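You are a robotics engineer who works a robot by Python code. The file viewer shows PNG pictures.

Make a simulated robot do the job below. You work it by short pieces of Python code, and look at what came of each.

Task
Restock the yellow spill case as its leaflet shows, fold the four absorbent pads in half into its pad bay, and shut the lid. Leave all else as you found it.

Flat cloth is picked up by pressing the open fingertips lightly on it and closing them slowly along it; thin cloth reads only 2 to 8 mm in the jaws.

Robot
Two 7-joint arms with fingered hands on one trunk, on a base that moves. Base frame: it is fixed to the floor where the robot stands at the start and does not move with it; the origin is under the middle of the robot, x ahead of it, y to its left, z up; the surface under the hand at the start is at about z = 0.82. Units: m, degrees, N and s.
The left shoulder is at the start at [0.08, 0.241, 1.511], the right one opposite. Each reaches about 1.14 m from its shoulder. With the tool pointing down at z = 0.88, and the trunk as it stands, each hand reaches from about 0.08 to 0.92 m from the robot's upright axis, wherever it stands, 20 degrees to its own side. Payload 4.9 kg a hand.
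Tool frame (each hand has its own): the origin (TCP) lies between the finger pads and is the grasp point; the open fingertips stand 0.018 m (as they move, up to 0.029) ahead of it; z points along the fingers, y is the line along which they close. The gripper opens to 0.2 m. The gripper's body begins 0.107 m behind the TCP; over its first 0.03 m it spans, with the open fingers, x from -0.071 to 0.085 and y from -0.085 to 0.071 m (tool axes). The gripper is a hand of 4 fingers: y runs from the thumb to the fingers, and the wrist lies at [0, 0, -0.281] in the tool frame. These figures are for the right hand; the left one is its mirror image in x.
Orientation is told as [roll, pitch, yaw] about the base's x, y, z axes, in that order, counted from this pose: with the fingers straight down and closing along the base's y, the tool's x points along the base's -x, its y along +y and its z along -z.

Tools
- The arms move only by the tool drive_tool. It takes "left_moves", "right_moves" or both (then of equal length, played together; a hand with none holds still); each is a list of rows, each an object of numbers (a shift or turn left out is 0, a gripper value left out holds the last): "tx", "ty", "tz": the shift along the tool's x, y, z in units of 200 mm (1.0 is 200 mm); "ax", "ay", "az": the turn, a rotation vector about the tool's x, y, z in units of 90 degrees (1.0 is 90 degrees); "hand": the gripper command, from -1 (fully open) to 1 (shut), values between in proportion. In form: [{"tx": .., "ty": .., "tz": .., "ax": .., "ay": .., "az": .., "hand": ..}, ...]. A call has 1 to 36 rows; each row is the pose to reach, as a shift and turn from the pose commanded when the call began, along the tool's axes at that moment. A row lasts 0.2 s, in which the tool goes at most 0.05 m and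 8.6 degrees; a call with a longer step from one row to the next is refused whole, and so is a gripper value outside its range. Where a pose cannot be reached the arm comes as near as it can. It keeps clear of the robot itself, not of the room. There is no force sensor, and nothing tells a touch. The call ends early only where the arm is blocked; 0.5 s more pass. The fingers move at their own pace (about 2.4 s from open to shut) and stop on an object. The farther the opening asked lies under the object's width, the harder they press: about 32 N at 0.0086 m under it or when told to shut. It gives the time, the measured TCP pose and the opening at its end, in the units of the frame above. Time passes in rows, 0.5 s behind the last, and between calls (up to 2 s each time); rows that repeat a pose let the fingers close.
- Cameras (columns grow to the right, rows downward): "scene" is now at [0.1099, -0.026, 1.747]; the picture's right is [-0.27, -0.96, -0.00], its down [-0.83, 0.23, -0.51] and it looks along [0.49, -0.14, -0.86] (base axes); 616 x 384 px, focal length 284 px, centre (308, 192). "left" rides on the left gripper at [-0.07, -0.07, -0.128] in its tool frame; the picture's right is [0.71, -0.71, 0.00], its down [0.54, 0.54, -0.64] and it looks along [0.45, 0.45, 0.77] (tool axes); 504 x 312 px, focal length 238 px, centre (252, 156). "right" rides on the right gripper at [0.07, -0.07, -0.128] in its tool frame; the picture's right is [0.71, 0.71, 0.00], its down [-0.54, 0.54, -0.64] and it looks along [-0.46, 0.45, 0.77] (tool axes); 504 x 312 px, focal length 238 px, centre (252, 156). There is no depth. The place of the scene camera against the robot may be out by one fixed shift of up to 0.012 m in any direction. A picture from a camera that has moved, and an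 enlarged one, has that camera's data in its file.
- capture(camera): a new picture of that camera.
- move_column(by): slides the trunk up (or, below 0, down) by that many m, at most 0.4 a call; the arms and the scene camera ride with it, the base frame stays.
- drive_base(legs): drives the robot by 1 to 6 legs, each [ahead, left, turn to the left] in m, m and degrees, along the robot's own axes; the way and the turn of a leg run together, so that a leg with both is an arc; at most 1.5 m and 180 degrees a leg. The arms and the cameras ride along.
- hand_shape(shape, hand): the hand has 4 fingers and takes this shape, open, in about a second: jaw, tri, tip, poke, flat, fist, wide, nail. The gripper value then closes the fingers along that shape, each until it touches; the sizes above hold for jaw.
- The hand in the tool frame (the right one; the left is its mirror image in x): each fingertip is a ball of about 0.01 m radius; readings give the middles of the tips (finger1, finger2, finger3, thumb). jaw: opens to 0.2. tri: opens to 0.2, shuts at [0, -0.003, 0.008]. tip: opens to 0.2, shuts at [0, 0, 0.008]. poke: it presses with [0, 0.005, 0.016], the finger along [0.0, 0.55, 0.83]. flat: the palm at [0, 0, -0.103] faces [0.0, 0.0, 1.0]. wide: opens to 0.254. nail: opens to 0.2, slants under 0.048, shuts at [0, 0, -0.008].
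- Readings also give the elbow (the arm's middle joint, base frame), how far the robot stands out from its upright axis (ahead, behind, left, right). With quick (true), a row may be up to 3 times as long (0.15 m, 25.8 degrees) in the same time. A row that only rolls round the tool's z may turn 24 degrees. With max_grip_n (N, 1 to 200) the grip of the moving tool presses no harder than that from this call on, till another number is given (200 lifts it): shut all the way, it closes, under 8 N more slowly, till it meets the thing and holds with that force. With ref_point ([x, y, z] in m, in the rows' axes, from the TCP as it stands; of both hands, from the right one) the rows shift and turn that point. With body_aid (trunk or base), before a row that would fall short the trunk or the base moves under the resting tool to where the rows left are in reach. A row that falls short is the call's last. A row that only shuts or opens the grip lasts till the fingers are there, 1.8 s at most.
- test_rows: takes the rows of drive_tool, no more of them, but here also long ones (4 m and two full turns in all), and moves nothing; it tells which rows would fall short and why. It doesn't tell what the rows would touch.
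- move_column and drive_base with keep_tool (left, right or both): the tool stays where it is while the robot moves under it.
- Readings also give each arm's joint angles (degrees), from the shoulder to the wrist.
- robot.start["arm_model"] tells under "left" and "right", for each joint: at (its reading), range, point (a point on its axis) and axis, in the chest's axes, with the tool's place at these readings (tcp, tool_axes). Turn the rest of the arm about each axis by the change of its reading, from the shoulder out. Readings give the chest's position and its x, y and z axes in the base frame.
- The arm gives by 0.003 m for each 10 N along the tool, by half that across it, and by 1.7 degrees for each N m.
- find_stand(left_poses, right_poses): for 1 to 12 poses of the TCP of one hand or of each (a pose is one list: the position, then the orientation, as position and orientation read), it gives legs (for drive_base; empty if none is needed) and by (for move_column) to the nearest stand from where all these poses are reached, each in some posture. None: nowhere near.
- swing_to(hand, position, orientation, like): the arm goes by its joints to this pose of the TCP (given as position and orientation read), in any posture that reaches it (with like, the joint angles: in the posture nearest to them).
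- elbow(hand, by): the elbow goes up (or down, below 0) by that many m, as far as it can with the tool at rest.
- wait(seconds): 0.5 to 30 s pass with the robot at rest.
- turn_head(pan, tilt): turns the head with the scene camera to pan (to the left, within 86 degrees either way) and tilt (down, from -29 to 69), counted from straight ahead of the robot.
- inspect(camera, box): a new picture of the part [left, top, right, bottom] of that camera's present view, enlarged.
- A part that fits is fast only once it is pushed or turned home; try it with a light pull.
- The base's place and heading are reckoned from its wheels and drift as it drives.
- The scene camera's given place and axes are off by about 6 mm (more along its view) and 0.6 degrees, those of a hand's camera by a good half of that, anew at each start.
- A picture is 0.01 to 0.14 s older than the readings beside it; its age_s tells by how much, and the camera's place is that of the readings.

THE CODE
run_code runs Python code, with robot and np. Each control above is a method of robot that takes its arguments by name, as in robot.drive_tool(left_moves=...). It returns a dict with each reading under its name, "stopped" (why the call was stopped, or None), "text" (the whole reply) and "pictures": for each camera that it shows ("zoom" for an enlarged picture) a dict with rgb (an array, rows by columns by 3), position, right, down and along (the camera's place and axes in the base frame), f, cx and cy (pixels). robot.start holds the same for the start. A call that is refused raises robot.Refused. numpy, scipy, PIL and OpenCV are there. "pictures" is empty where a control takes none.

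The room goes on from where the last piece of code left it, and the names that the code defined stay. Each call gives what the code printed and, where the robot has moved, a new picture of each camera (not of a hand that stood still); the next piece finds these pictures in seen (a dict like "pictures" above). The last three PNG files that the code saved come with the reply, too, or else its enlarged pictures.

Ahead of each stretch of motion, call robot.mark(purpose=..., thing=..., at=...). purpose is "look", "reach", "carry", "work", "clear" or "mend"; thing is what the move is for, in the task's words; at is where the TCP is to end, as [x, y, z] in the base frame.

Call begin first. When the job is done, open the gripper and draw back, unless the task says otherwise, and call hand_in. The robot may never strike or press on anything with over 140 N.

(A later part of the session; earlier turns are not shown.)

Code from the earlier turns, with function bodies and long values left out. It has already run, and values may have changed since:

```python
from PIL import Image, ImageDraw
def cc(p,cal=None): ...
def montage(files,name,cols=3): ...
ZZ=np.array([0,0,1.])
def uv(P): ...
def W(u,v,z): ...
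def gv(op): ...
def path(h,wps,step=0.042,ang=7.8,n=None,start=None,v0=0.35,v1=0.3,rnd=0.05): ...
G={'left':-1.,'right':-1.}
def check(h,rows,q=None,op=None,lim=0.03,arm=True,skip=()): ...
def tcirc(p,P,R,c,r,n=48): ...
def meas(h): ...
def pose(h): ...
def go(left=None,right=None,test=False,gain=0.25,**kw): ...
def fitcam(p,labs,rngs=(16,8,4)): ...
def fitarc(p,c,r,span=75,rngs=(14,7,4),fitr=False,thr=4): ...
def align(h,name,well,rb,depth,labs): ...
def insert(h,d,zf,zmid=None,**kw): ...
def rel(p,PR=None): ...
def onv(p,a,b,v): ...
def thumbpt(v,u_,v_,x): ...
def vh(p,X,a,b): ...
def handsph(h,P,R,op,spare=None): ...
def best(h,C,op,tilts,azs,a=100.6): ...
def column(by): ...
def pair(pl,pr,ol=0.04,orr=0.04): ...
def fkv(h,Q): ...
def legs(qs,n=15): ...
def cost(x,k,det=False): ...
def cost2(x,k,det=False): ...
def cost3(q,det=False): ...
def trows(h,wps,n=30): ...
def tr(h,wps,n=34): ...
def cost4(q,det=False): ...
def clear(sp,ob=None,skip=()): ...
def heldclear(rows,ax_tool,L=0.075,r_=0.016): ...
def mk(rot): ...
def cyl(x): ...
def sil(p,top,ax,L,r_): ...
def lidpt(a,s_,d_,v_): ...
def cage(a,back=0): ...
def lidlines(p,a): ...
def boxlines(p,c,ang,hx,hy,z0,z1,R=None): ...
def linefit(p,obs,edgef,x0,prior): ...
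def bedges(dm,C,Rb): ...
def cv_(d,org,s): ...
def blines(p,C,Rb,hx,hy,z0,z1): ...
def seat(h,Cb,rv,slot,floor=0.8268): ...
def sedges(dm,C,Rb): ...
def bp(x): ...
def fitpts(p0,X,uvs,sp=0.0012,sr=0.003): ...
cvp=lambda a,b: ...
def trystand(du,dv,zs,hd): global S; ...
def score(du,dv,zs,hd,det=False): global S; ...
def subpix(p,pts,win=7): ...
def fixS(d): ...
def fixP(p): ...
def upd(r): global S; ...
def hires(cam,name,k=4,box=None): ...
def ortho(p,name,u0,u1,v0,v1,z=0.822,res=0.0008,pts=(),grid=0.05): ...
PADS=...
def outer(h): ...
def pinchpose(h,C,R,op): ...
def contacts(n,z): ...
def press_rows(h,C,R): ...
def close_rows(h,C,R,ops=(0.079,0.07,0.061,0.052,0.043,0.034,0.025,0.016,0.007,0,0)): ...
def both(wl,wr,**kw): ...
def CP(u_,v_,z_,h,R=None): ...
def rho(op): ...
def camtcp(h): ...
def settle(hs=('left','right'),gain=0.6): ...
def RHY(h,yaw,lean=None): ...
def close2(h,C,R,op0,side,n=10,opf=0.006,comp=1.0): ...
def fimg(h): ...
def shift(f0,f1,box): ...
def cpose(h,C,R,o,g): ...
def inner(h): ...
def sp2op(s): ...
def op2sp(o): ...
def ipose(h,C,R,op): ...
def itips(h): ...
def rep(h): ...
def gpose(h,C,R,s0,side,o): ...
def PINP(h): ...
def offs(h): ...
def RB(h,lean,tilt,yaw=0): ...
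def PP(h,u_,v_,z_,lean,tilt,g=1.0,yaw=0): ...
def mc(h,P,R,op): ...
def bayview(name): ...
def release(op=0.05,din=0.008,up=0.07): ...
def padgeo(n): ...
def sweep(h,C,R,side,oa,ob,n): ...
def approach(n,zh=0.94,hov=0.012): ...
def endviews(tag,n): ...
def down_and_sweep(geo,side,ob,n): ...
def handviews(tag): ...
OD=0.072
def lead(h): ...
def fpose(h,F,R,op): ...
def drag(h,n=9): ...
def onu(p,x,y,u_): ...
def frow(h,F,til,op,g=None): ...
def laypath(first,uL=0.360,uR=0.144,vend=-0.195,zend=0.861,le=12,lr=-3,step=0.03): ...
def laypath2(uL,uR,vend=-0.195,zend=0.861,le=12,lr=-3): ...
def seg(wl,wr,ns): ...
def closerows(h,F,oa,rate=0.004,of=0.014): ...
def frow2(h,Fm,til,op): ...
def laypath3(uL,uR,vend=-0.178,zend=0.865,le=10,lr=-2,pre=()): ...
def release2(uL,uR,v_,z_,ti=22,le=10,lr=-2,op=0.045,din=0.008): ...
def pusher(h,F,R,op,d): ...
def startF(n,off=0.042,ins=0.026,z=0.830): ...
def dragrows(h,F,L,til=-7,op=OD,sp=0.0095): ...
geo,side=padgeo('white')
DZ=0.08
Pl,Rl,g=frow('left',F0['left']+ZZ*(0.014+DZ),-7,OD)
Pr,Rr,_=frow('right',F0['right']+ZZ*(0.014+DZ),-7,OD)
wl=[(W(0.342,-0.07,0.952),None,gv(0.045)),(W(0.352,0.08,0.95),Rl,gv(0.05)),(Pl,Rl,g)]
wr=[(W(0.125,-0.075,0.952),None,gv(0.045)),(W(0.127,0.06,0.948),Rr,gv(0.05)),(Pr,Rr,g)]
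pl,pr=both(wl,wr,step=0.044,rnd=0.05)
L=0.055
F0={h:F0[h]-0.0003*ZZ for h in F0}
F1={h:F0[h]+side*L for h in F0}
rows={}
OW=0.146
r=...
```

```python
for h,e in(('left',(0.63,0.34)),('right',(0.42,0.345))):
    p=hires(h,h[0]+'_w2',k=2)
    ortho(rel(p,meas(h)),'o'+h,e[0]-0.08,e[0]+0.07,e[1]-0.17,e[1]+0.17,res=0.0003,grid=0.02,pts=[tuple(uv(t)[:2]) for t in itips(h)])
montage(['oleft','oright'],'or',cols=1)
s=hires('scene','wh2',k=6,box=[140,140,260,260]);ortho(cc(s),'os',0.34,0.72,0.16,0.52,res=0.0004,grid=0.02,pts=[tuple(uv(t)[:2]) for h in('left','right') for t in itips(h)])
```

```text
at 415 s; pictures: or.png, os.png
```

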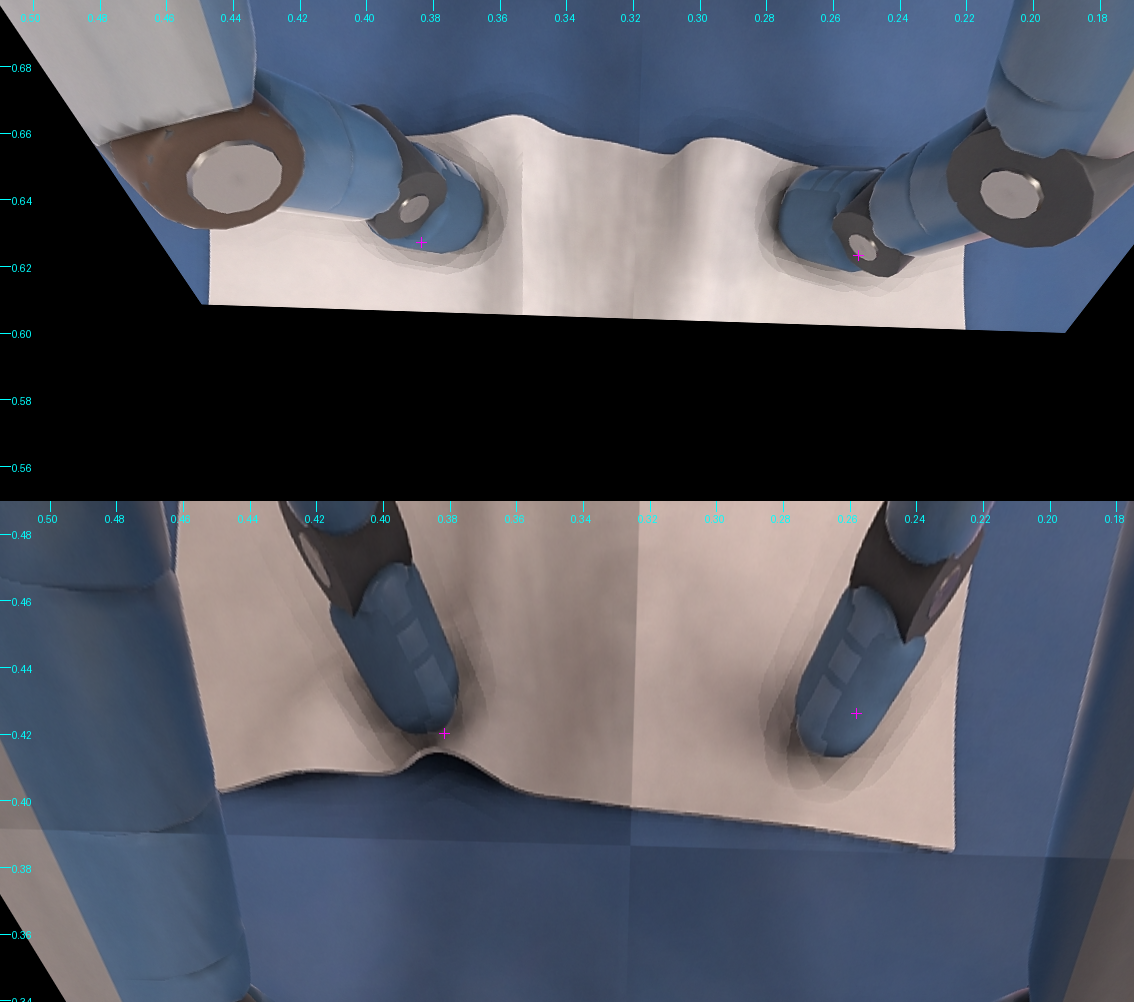

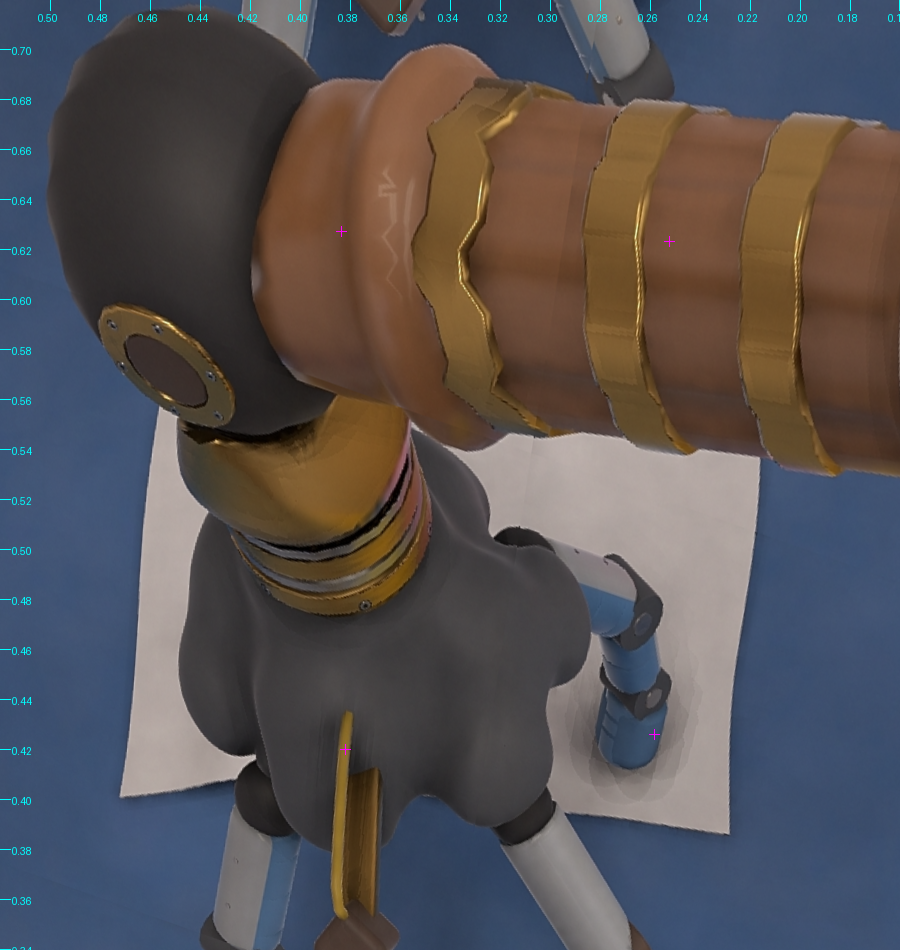

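```python
Fh={'left':W(0.631,0.380,0.830),'right':W(0.432,0.402,0.830)}
rows={}
for h in Fh:
    P,R=pose(h);g0=G[h]
    Pe,Re,ge=frow(h,Fh[h]+ZZ*0.012,-7,OD)
    r=[(P+ZZ*0.004,R,g0),(P+ZZ*0.012,R,g0)]
    r+=path(h,[((P+Pe)/2+ZZ*0.012,None,None),(Pe,Re,ge)],start=(P+ZZ*0.012,R),step=0.02,n=6,rnd=0.02)
    r=[(p_,R_,g0+(ge-g0)*min(1,max(0,i-1)/5)) for i,(p_,R_,_) in enumerate(r)]
    rows[h]=r
check('left',rows['left'],lim=0.02);check('right',rows['right'],lim=0.02)
robot.mark(purpose='mend',thing='white absorbent pad',at=[float(x) for x in rows['left'][-1][0]])
go(left=rows['left'],right=rows['right'])
for h in('left','right'): rep(h)
def ends2(tag,el,er):
    for h,e in(('left',el),('right',er)):
        p=hires(h,h[0]+'_'+tag,k=2)
        ortho(rel(p,meas(h)),'o'+h,e[0]-0.08,e[0]+0.07,e[1]-0.17,e[1]+0.17,res=0.0003,grid=0.02,pts=[tuple(uv(t)[:2]) for t in itips(h)])
    montage(['oleft','oright'],'or',cols=1)
ends2('w3',(0.63,0.34),(0.42,0.345))
handviews('w3')
```

```text
left 8 rows; close: {'table': (0.003, 0)} ik err 0.0 q [  68.   76. -109.   83.   80.  -63.   -0.] elbow [0.36 0.64 1.28]
right 8 rows; close: {'table': (0.003, 0)} ik err 0.0 q [-38.  72. -97.  48.  80. -80.  19.] elbow [0.19 0.08 1.27]
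left 8 rows; at uv [0.6621 0.3466 0.8563] err mm [ 0.2 -1.8  0.7] deg [ 0.1  0.  -0.1] open 0.0723 q [68.6, 75.7, -108.7, 83.9, 79.4, -63.1, 0.0] elbow uv [0.349 0.638 1.288] t 417.4
right 8 rows; at uv [0.3995 0.3732 0.8561] err mm [0.1 1.2 1. ] deg [ 0.  -0.1  0.1] open 0.0718 q [-38.5, 72.0, -97.6, 48.6, 79.6, -79.7, 19.1] elbow uv [0.186 0.078 1.267] t 417.4
["left joints allow a turn about the tool's z of: [170.0, -180.0]", "right joints allow a turn about the tool's z of: [150.0, -190.0]"]
left open 0.0723 [[-0.0457, 0.0003, 0.0077], [-0.0003, 0.0464, 0.0081], [0.0455, -0.0003, 0.0082], [0.0002, -0.0464, 0.0077]] 
  inner [array([0.6295, 0.3141, 0.8508]), array([0.6308, 0.3791, 0.8429])] cam-cmd [-1.3  0.2  1. ]
right open 0.0718 [[0.0454, 0.0, 0.0071], [-0.0002, 0.0434, 0.0082], [-0.0444, 0.0005, 0.0073], [0.0003, -0.0454, 0.008]] 
  inner [array([0.4307, 0.4016, 0.8431]), array([0.4301, 0.3406, 0.8514])] cam-cmd [ 0.1 -1.4  0.8]
at 417 s; pictures: scene, right, left, or.png, hands.png
```

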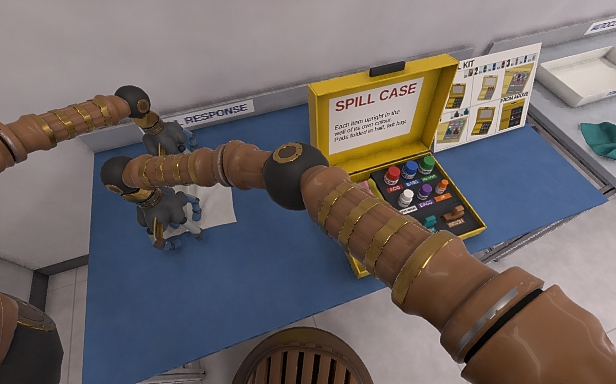

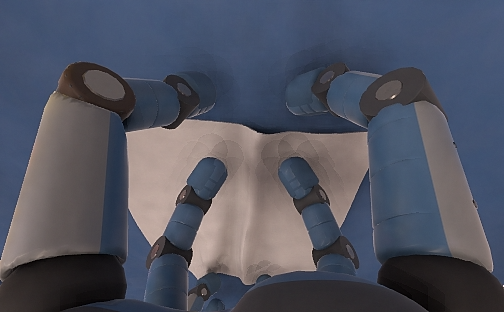

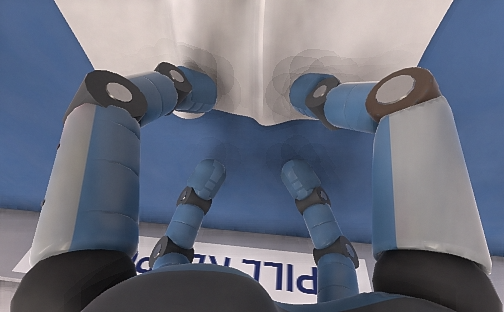

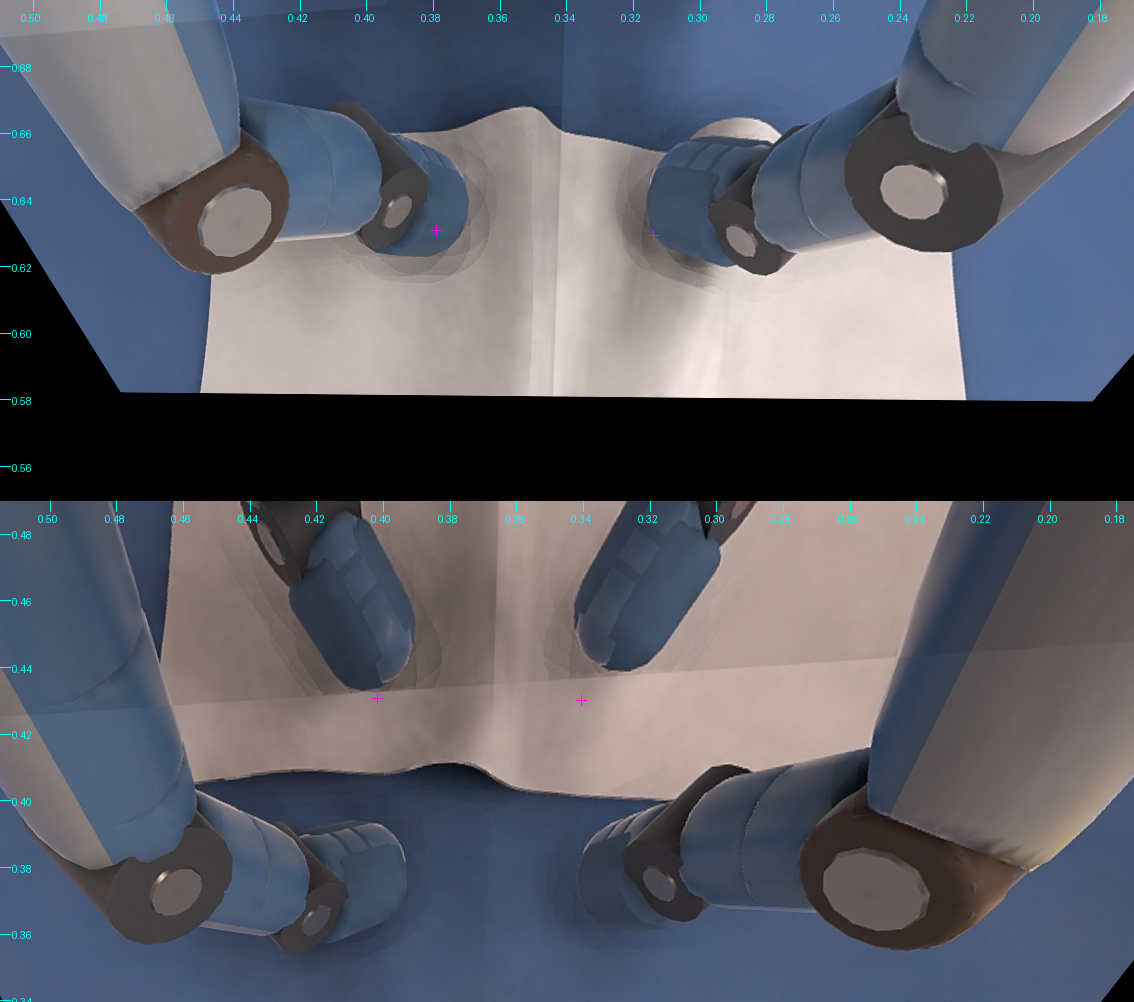

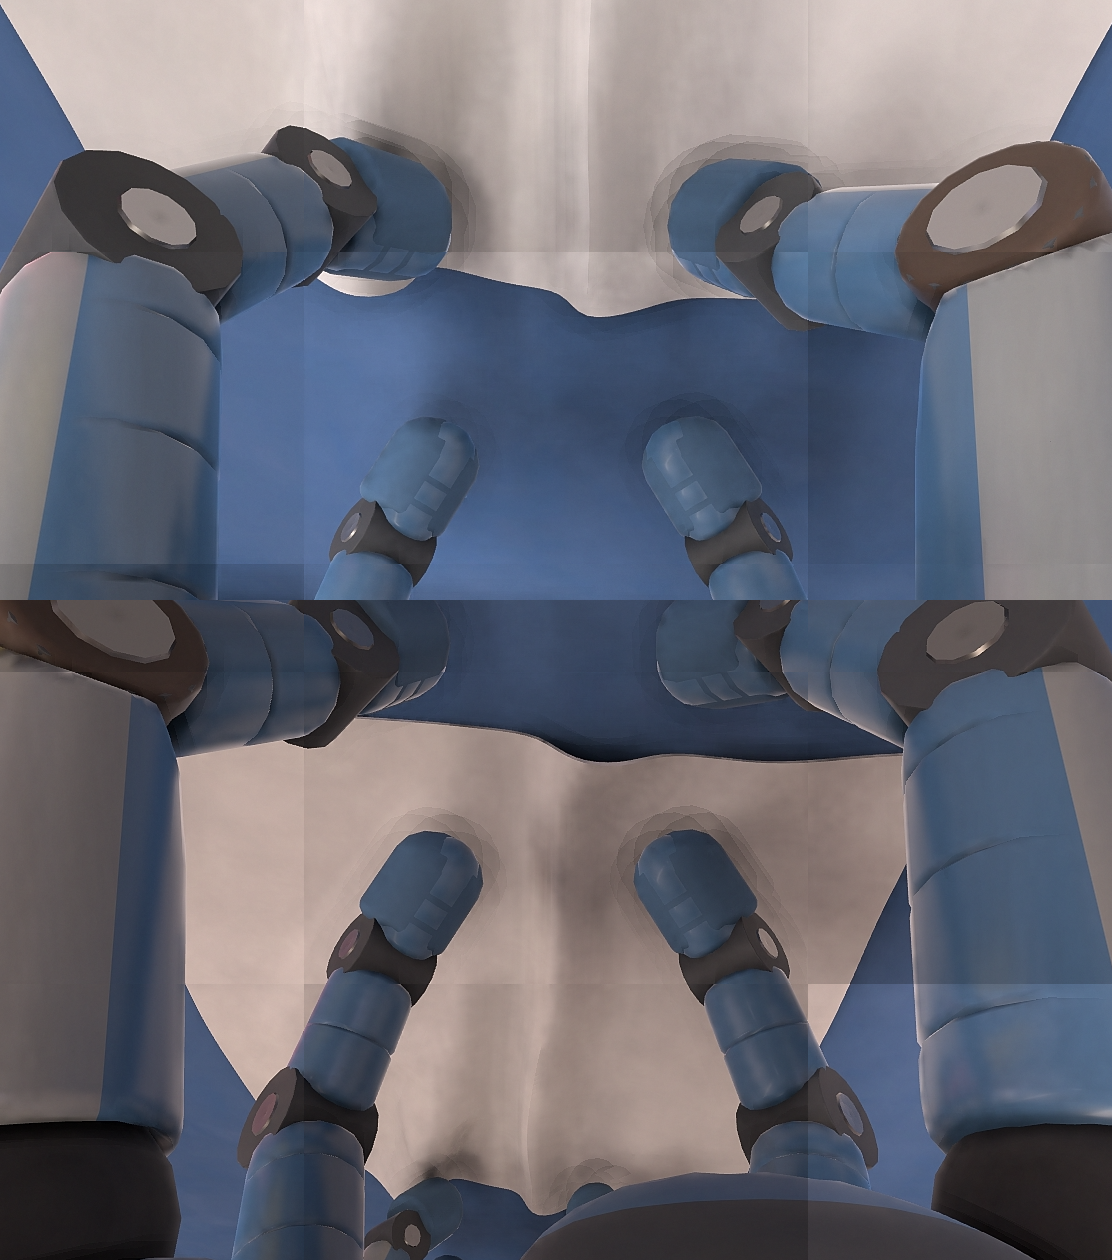

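```python
settle(gain=0.7)
F0={'left':W(0.631,0.373,0.830),'right':W(0.432,0.394,0.830)}
L=0.027
rows={h:dragrows(h,F0[h],L,sp=0.005) for h in F0}
F1={h:F0[h]+side*L for h in F0}
robot.mark(purpose='work',thing='white absorbent pad',at=[float(x) for x in rows['left'][-1][0]])
go(left=rows['left'],right=rows['right'],gain=0)
for h in('left','right'): rep(h)
handviews('w4')
```

```text
left cam-cmd [-1.3  0.2  1. ] read-cmd [ 0.2 -1.4  0.5]
right cam-cmd [ 0.1 -1.4  0.8] read-cmd [0.1 0.9 0.7]
left 11 rows; at uv [0.6621 0.3159 0.8448] err mm [0.9 1.5 1.2] deg [ 0.4  0.3 -0.2] open 0.071 q [65.0, 74.7, -108.8, 82.3, 78.5, -63.0, 2.4] elbow uv [0.362 0.614 1.281] t 420.1
right 11 rows; at uv [0.397  0.3395 0.844 ] err mm [-1.6  2.4  0.9] deg [ 0.6 -0.4  0.4] open 0.0717 q [-32.9, 70.9, -98.4, 55.2, 77.2, -79.0, 20.4] elbow uv [0.191 0.039 1.257] t 420.1
["left joints allow a turn about the tool's z of: [170.0, -190.0]", "right joints allow a turn about the tool's z of: [150.0, -190.0]"]
left open 0.071 [[-0.0457, 0.0003, 0.0077], [-0.0003, 0.0464, 0.0081], [0.0455, -0.0003, 0.0082], [-0.0002, -0.0448, 0.0085]] 
  inner [array([0.6294, 0.2835, 0.8393]), array([0.6316, 0.347 , 0.8312])] cam-cmd [0.7 0.3 1.7]
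right open 0.0717 [[0.0455, 0.0002, 0.0079], [-0.0017, 0.0472, 0.0082], [-0.0457, -0.0001, 0.008], [0.0003, -0.0454, 0.008]] 
  inner [array([0.4319, 0.3697, 0.8311]), array([0.4283, 0.3056, 0.8387])] cam-cmd [-1.6  0.3  1.7]
at 420 s; pictures: scene, right, left, hands.png
```

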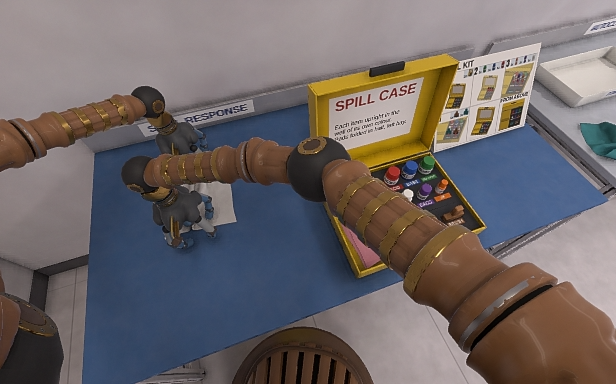

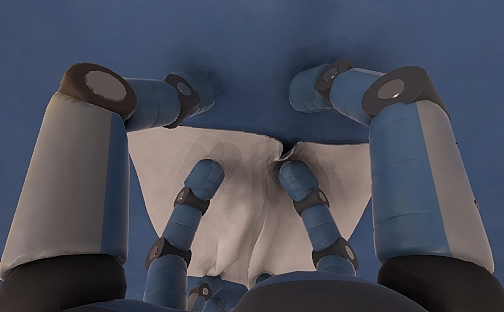

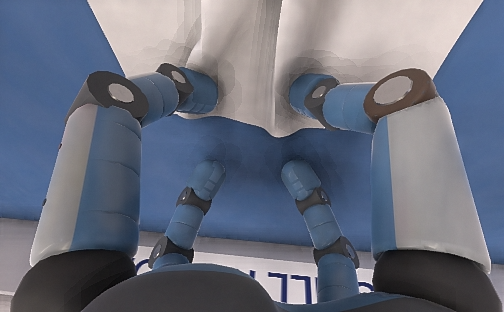

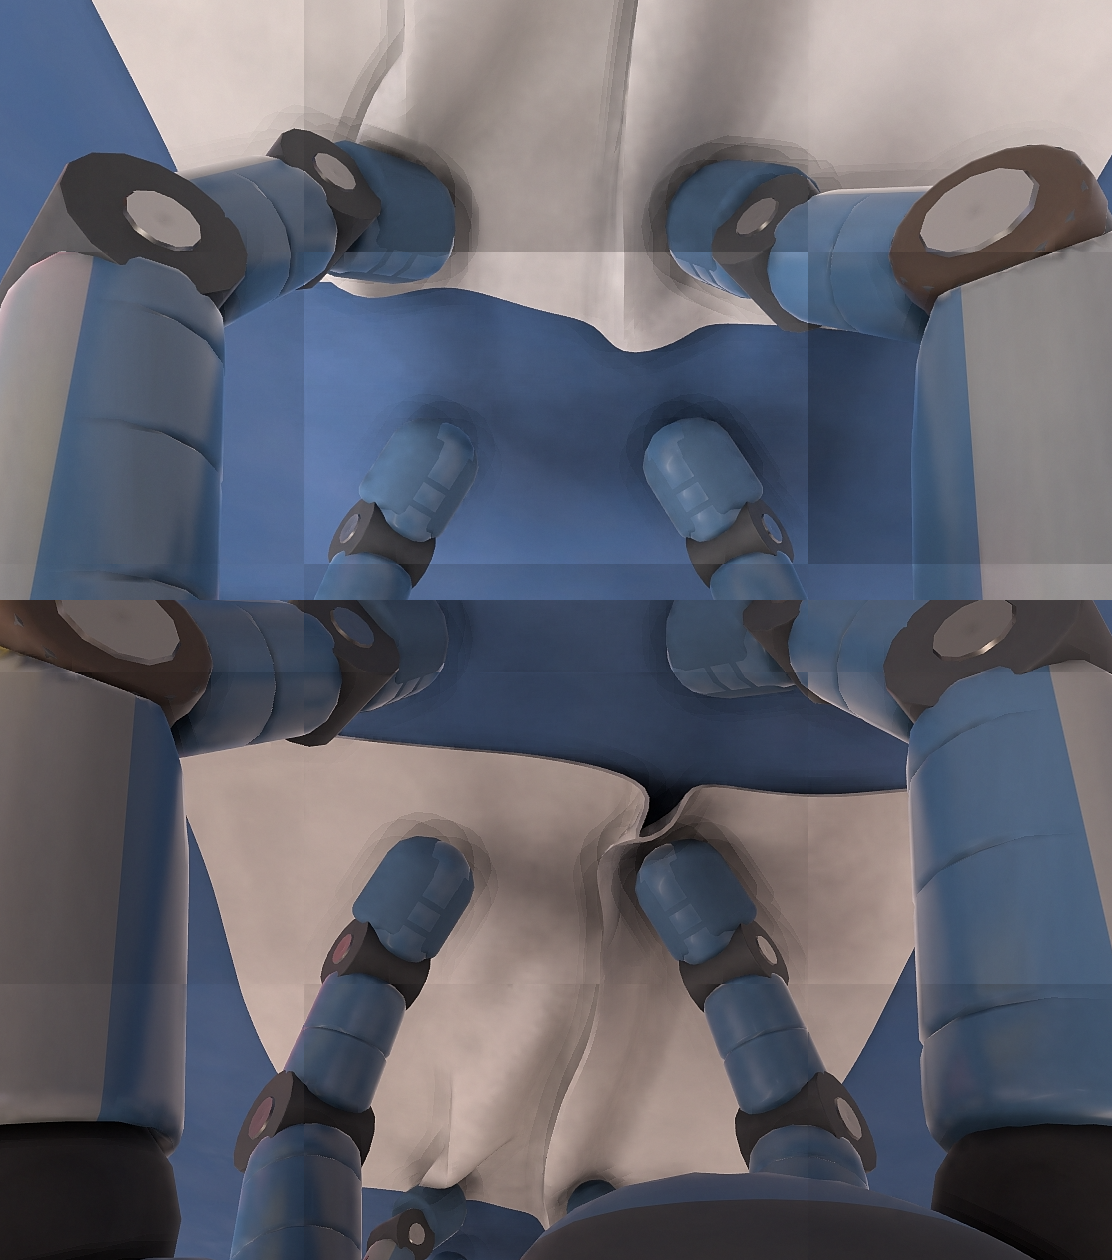

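```python
ends2('w4',(0.63,0.32),(0.42,0.335))
a=hires('left','l4',k=3);b=hires('right','r4',k=4)
Image.fromarray(a['rgb'][0:520,200:1400]).save('la.png')
Image.fromarray(b['rgb'][450:1248,600:1500]).save('ra.png')
```

```text
at 420 s; pictures: or.png, la.png, ra.png
```

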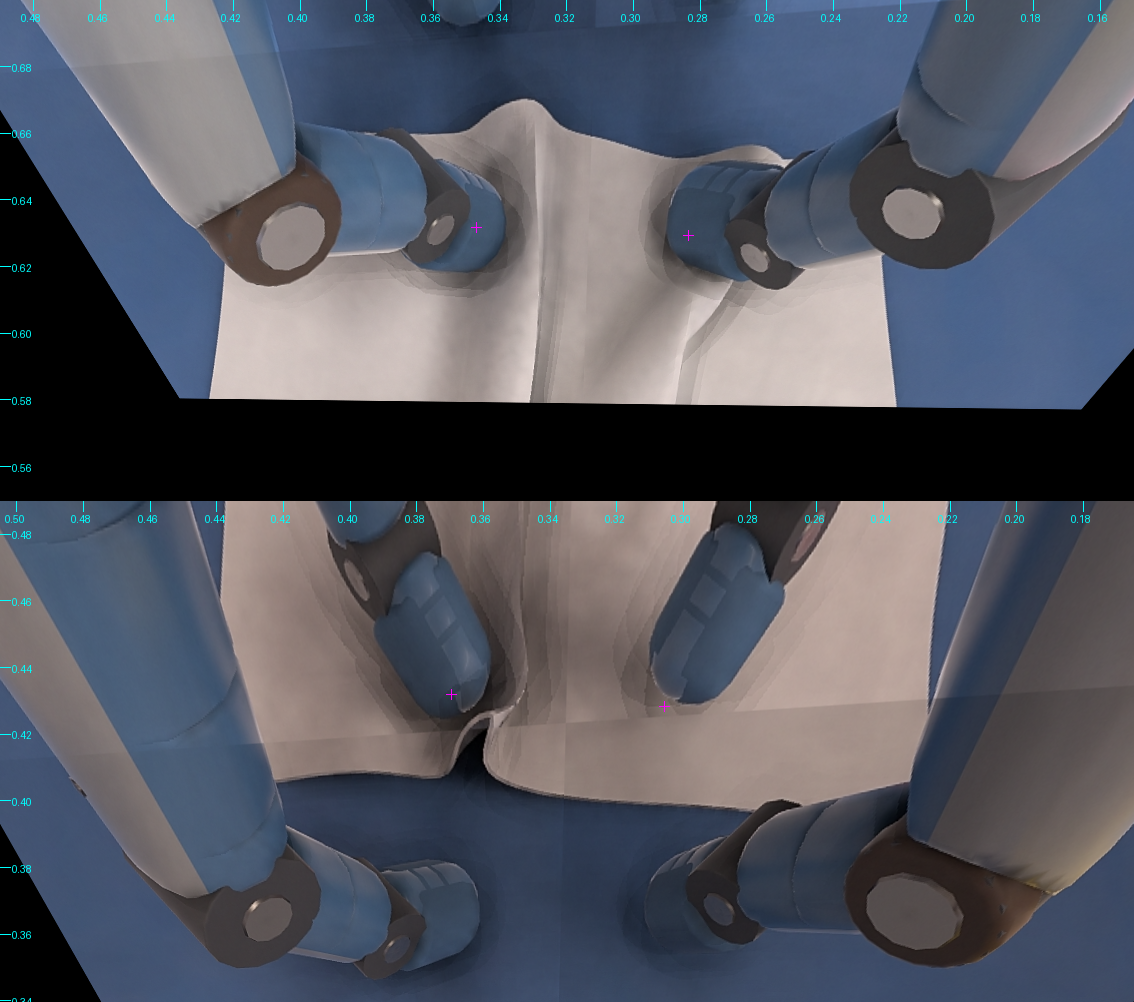

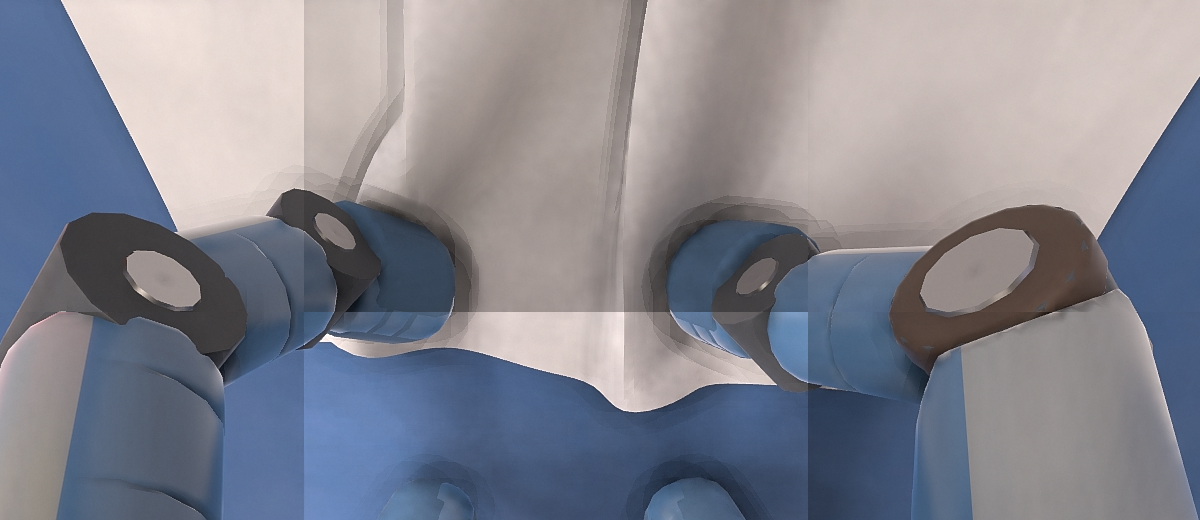

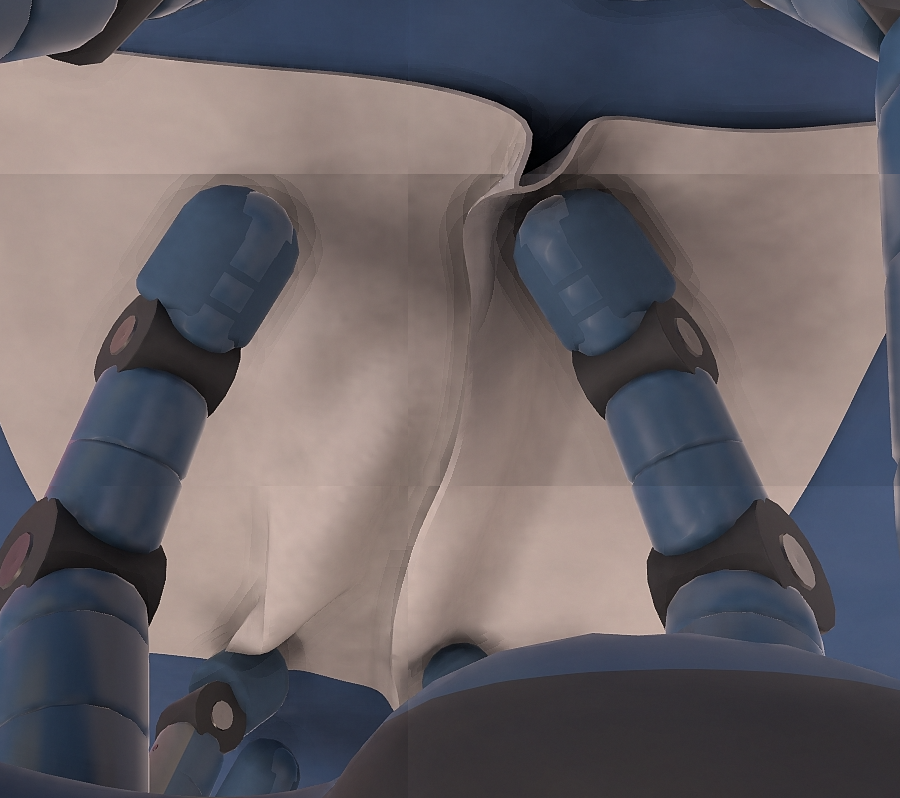

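```python
back={'left':0.056,'right':0.039};rows={}
for h in F1:
    n=8
    r=[frow(h,F1[h]-side*back[h]*t,-7-5*min(1,t*3),OD) for t in np.r_[0.5,np.arange(1,n)+0.5,n]/n]
    Fe=F1[h]-side*back[h]
    r+=[frow(h,Fe+ZZ*0.005,-11,OD),frow(h,Fe+ZZ*0.011+side*0.007,-9,OD),frow(h,Fe+ZZ*0.012+side*0.016,-7,OD)]
    rows[h]=r
go(left=rows['left'],right=rows['right'],test=True)
robot.mark(purpose='mend',thing='white absorbent pad',at=[float(x) for x in rows['left'][-1][0]])
go(left=rows['left'],right=rows['right'])
for h in('left','right'): rep(h)
ends2('w5',(0.63,0.35),(0.42,0.355))
handviews('w5')
```

```text
12 rows: every row is in reach
left fingertips at the last pose, as now bent (base frame): [[0.568, 0.417, 0.849], [0.632, 0.426, 0.853], [0.624, 0.49, 0.845], [0.56, 0.48, 0.841]]
right fingertips at the last pose, as now bent (base frame): [[0.297, 0.444, 0.844], [0.364, 0.451, 0.841], [0.371, 0.388, 0.849], [0.306, 0.38, 0.851]]
left 12 rows; at uv [0.663  0.355  0.8556] err mm [ 0.8  0.6 -0. ] deg [-0.1 -0.2  0. ] open 0.0725 q [69.5, 75.4, -108.4, 83.8, 79.4, -63.1, -1.1] elbow uv [0.344 0.64  1.285] t 423.0
right 12 rows; at uv [0.3979 0.3601 0.8552] err mm [-1.3  0.   0.1] deg [-0.  -0.2 -0. ] open 0.072 q [-36.5, 72.0, -98.2, 51.3, 79.1, -79.7, 20.2] elbow uv [0.19  0.06  1.264] t 423.0
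["left joints allow a turn about the tool's z of: [170.0, -180.0]", "right joints allow a turn about the tool's z of: [150.0, -190.0]"]
left open 0.0725 [[-0.0457, 0.0003, 0.0077], [-0.0003, 0.0464, 0.0081], [0.0455, -0.0003, 0.0082], [0.0001, -0.0451, 0.0075]] 
  inner [array([0.6305, 0.3225, 0.8502]), array([0.6325, 0.3864, 0.8424])] cam-cmd [ 0.6  2.8 -0.7]
right open 0.072 [[0.0455, 0.0002, 0.0079], [0.0004, 0.0474, 0.0079], [-0.0457, -0.0001, 0.008], [0.0003, -0.0454, 0.008]] 
  inner [array([0.4317, 0.3916, 0.842 ]), array([0.4289, 0.326 , 0.8501])] cam-cmd [-1.8 -0.4 -0.8]
at 423 s; pictures: scene, right, left, or.png, hands.png
```

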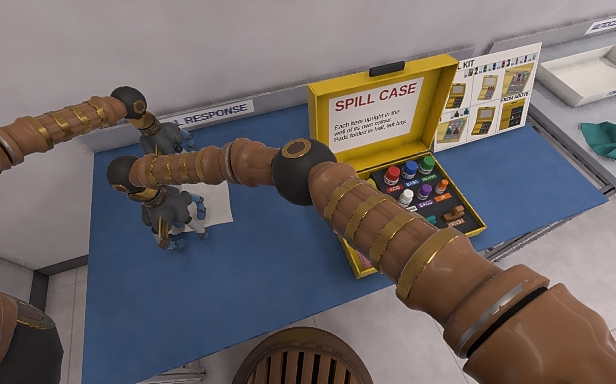

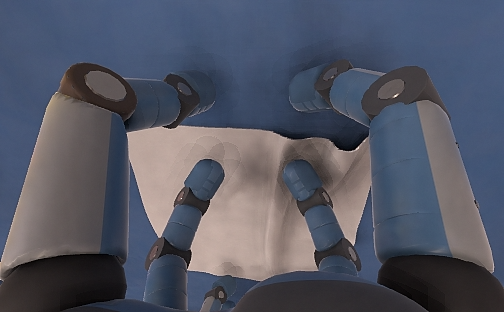

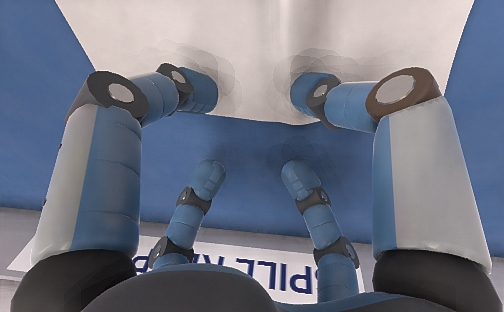

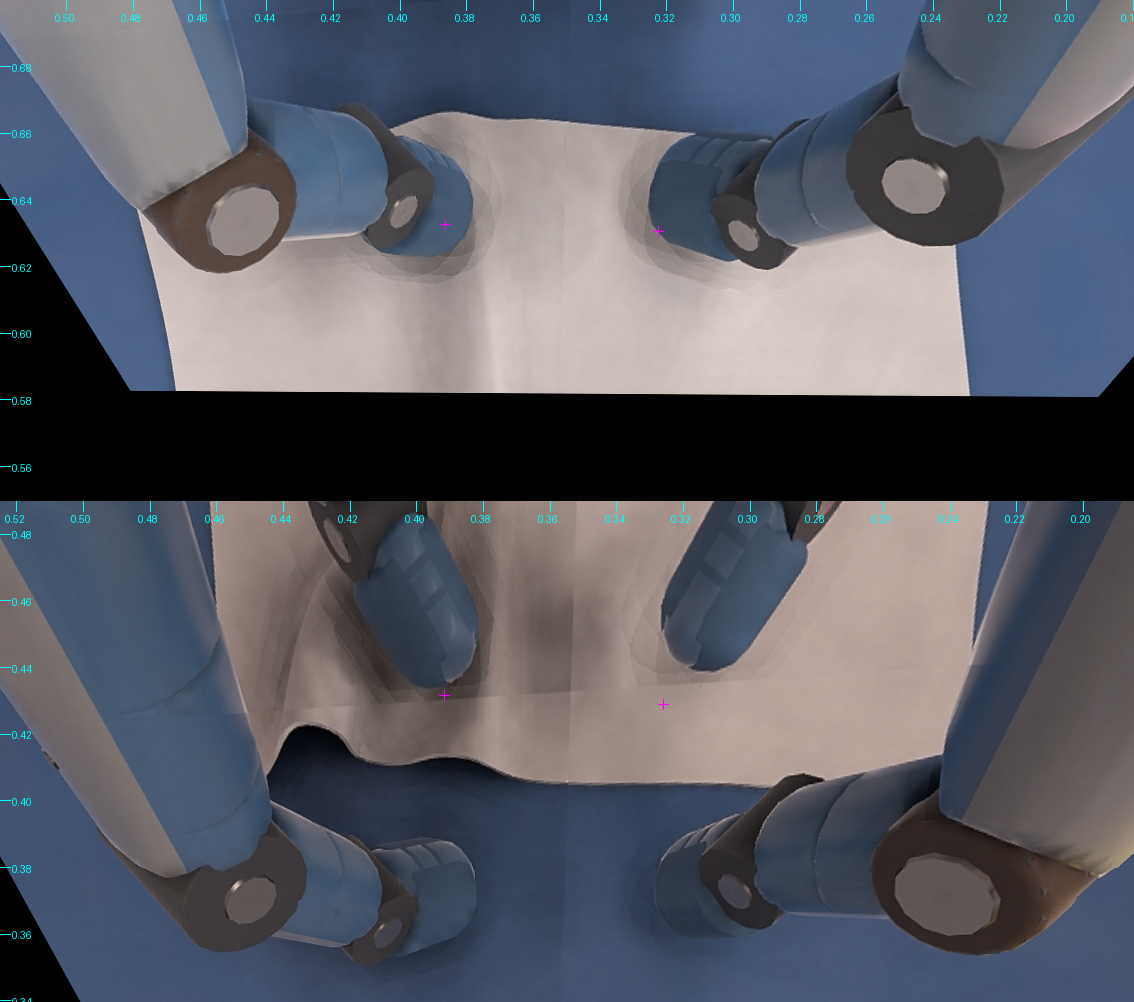

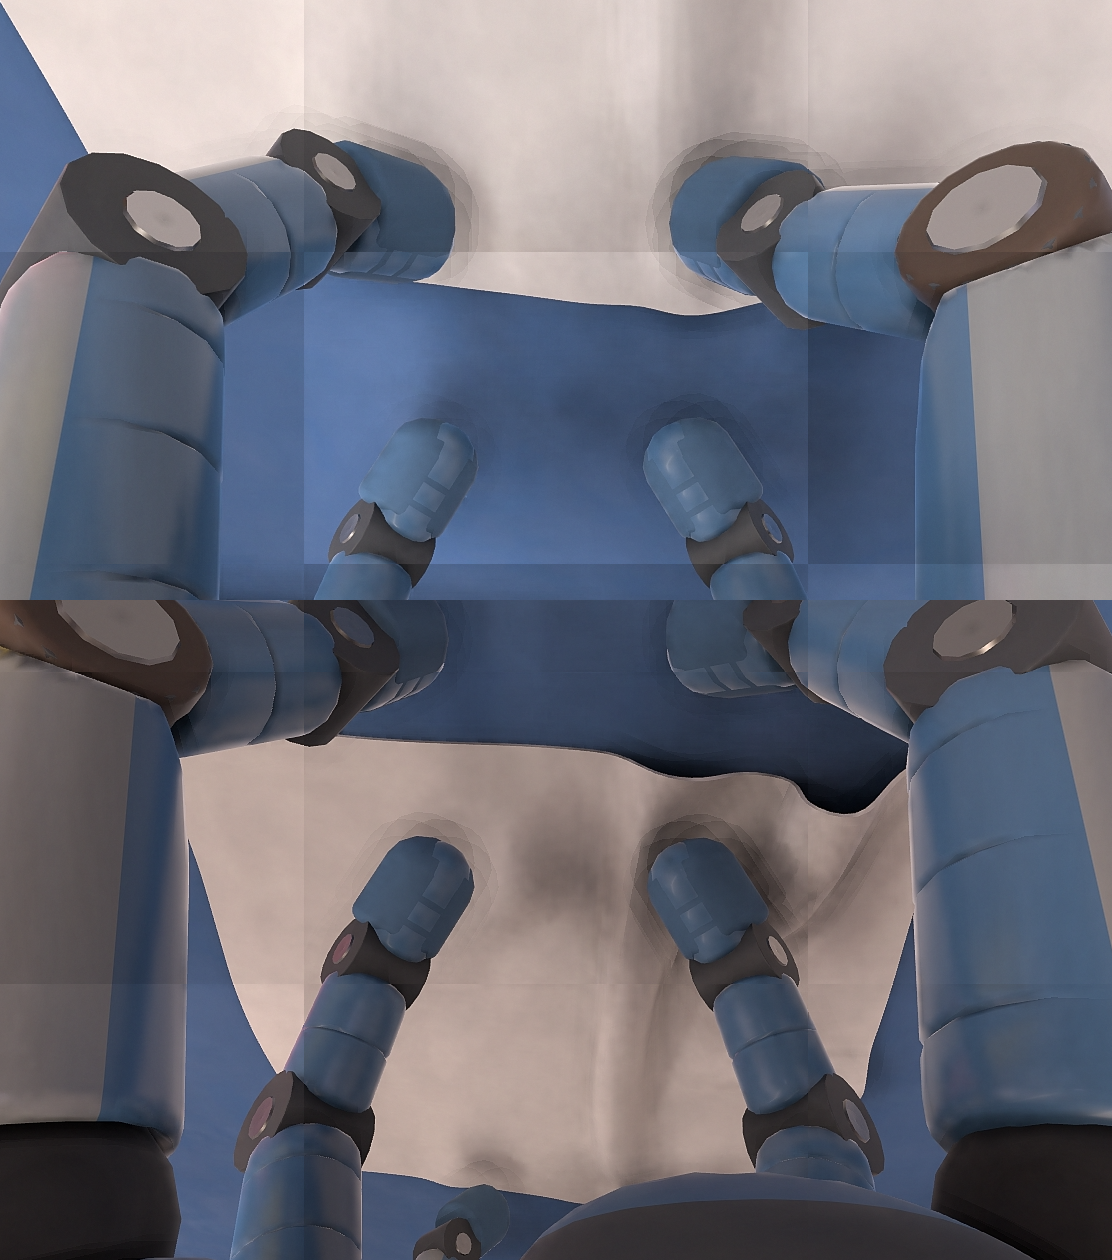

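```python
settle(gain=0.7)
PADS['white']=((0.405,0.3595),(0.663,0.357))
F0={'left':W(0.633,0.390,0.830),'right':W(0.433,0.3925,0.830)}
L=0.03
rows={h:dragrows(h,F0[h],L,sp=0.007) for h in F0}
F1={h:F0[h]+side*L for h in F0}
robot.mark(purpose='work',thing='white absorbent pad',at=[float(x) for x in rows['left'][-1][0]])
go(left=rows['left'],right=rows['right'],gain=0)
for h in('left','right'): rep(h)
ends2('w6',(0.63,0.34),(0.42,0.345))
handviews('w6')
```

```text
left cam-cmd [ 0.6  2.8 -0.7] read-cmd [ 0.6  0.5 -0. ]
right cam-cmd [-1.8 -0.4 -0.8] read-cmd [-1.  0.  0.]
left 10 rows; at uv [0.6634 0.3297 0.8451] err mm [0.4 1.3 1.5] deg [ 0.2  0.4 -0.3] open 0.073 q [66.3, 74.6, -108.6, 82.1, 78.9, -63.0, 0.7] elbow uv [0.361 0.624 1.28 ] t 425.5
right 10 rows; at uv [0.4006 0.3342 0.8436] err mm [1.  1.6 0.5] deg [ 0.3 -0.4  0.1] open 0.0716 q [-32.5, 70.9, -98.5, 55.1, 77.3, -79.1, 20.2] elbow uv [0.196 0.033 1.258] t 425.5
["left joints allow a turn about the tool's z of: [170.0, -190.0]", "right joints allow a turn about the tool's z of: [150.0, -190.0]"]
left open 0.073 [[-0.0457, 0.0003, 0.0077], [-0.0003, 0.0464, 0.0081], [0.0455, -0.0003, 0.0082], [0.0001, -0.0451, 0.0075]] 
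  inner [array([0.6307, 0.2973, 0.8397]), array([0.633 , 0.3614, 0.8323])] cam-cmd [0.  0.6 1.6]
right open 0.0716 [[0.0455, 0.0002, 0.0079], [-0.0019, 0.0444, 0.0082], [-0.0457, -0.0001, 0.008], [0.0003, -0.0454, 0.008]] 
  inner [array([0.4338, 0.3621, 0.8309]), array([0.4317, 0.3002, 0.8384])] cam-cmd [-1.2 -0.1  0.9]
at 426 s; pictures: scene, right, left, or.png, hands.png
```

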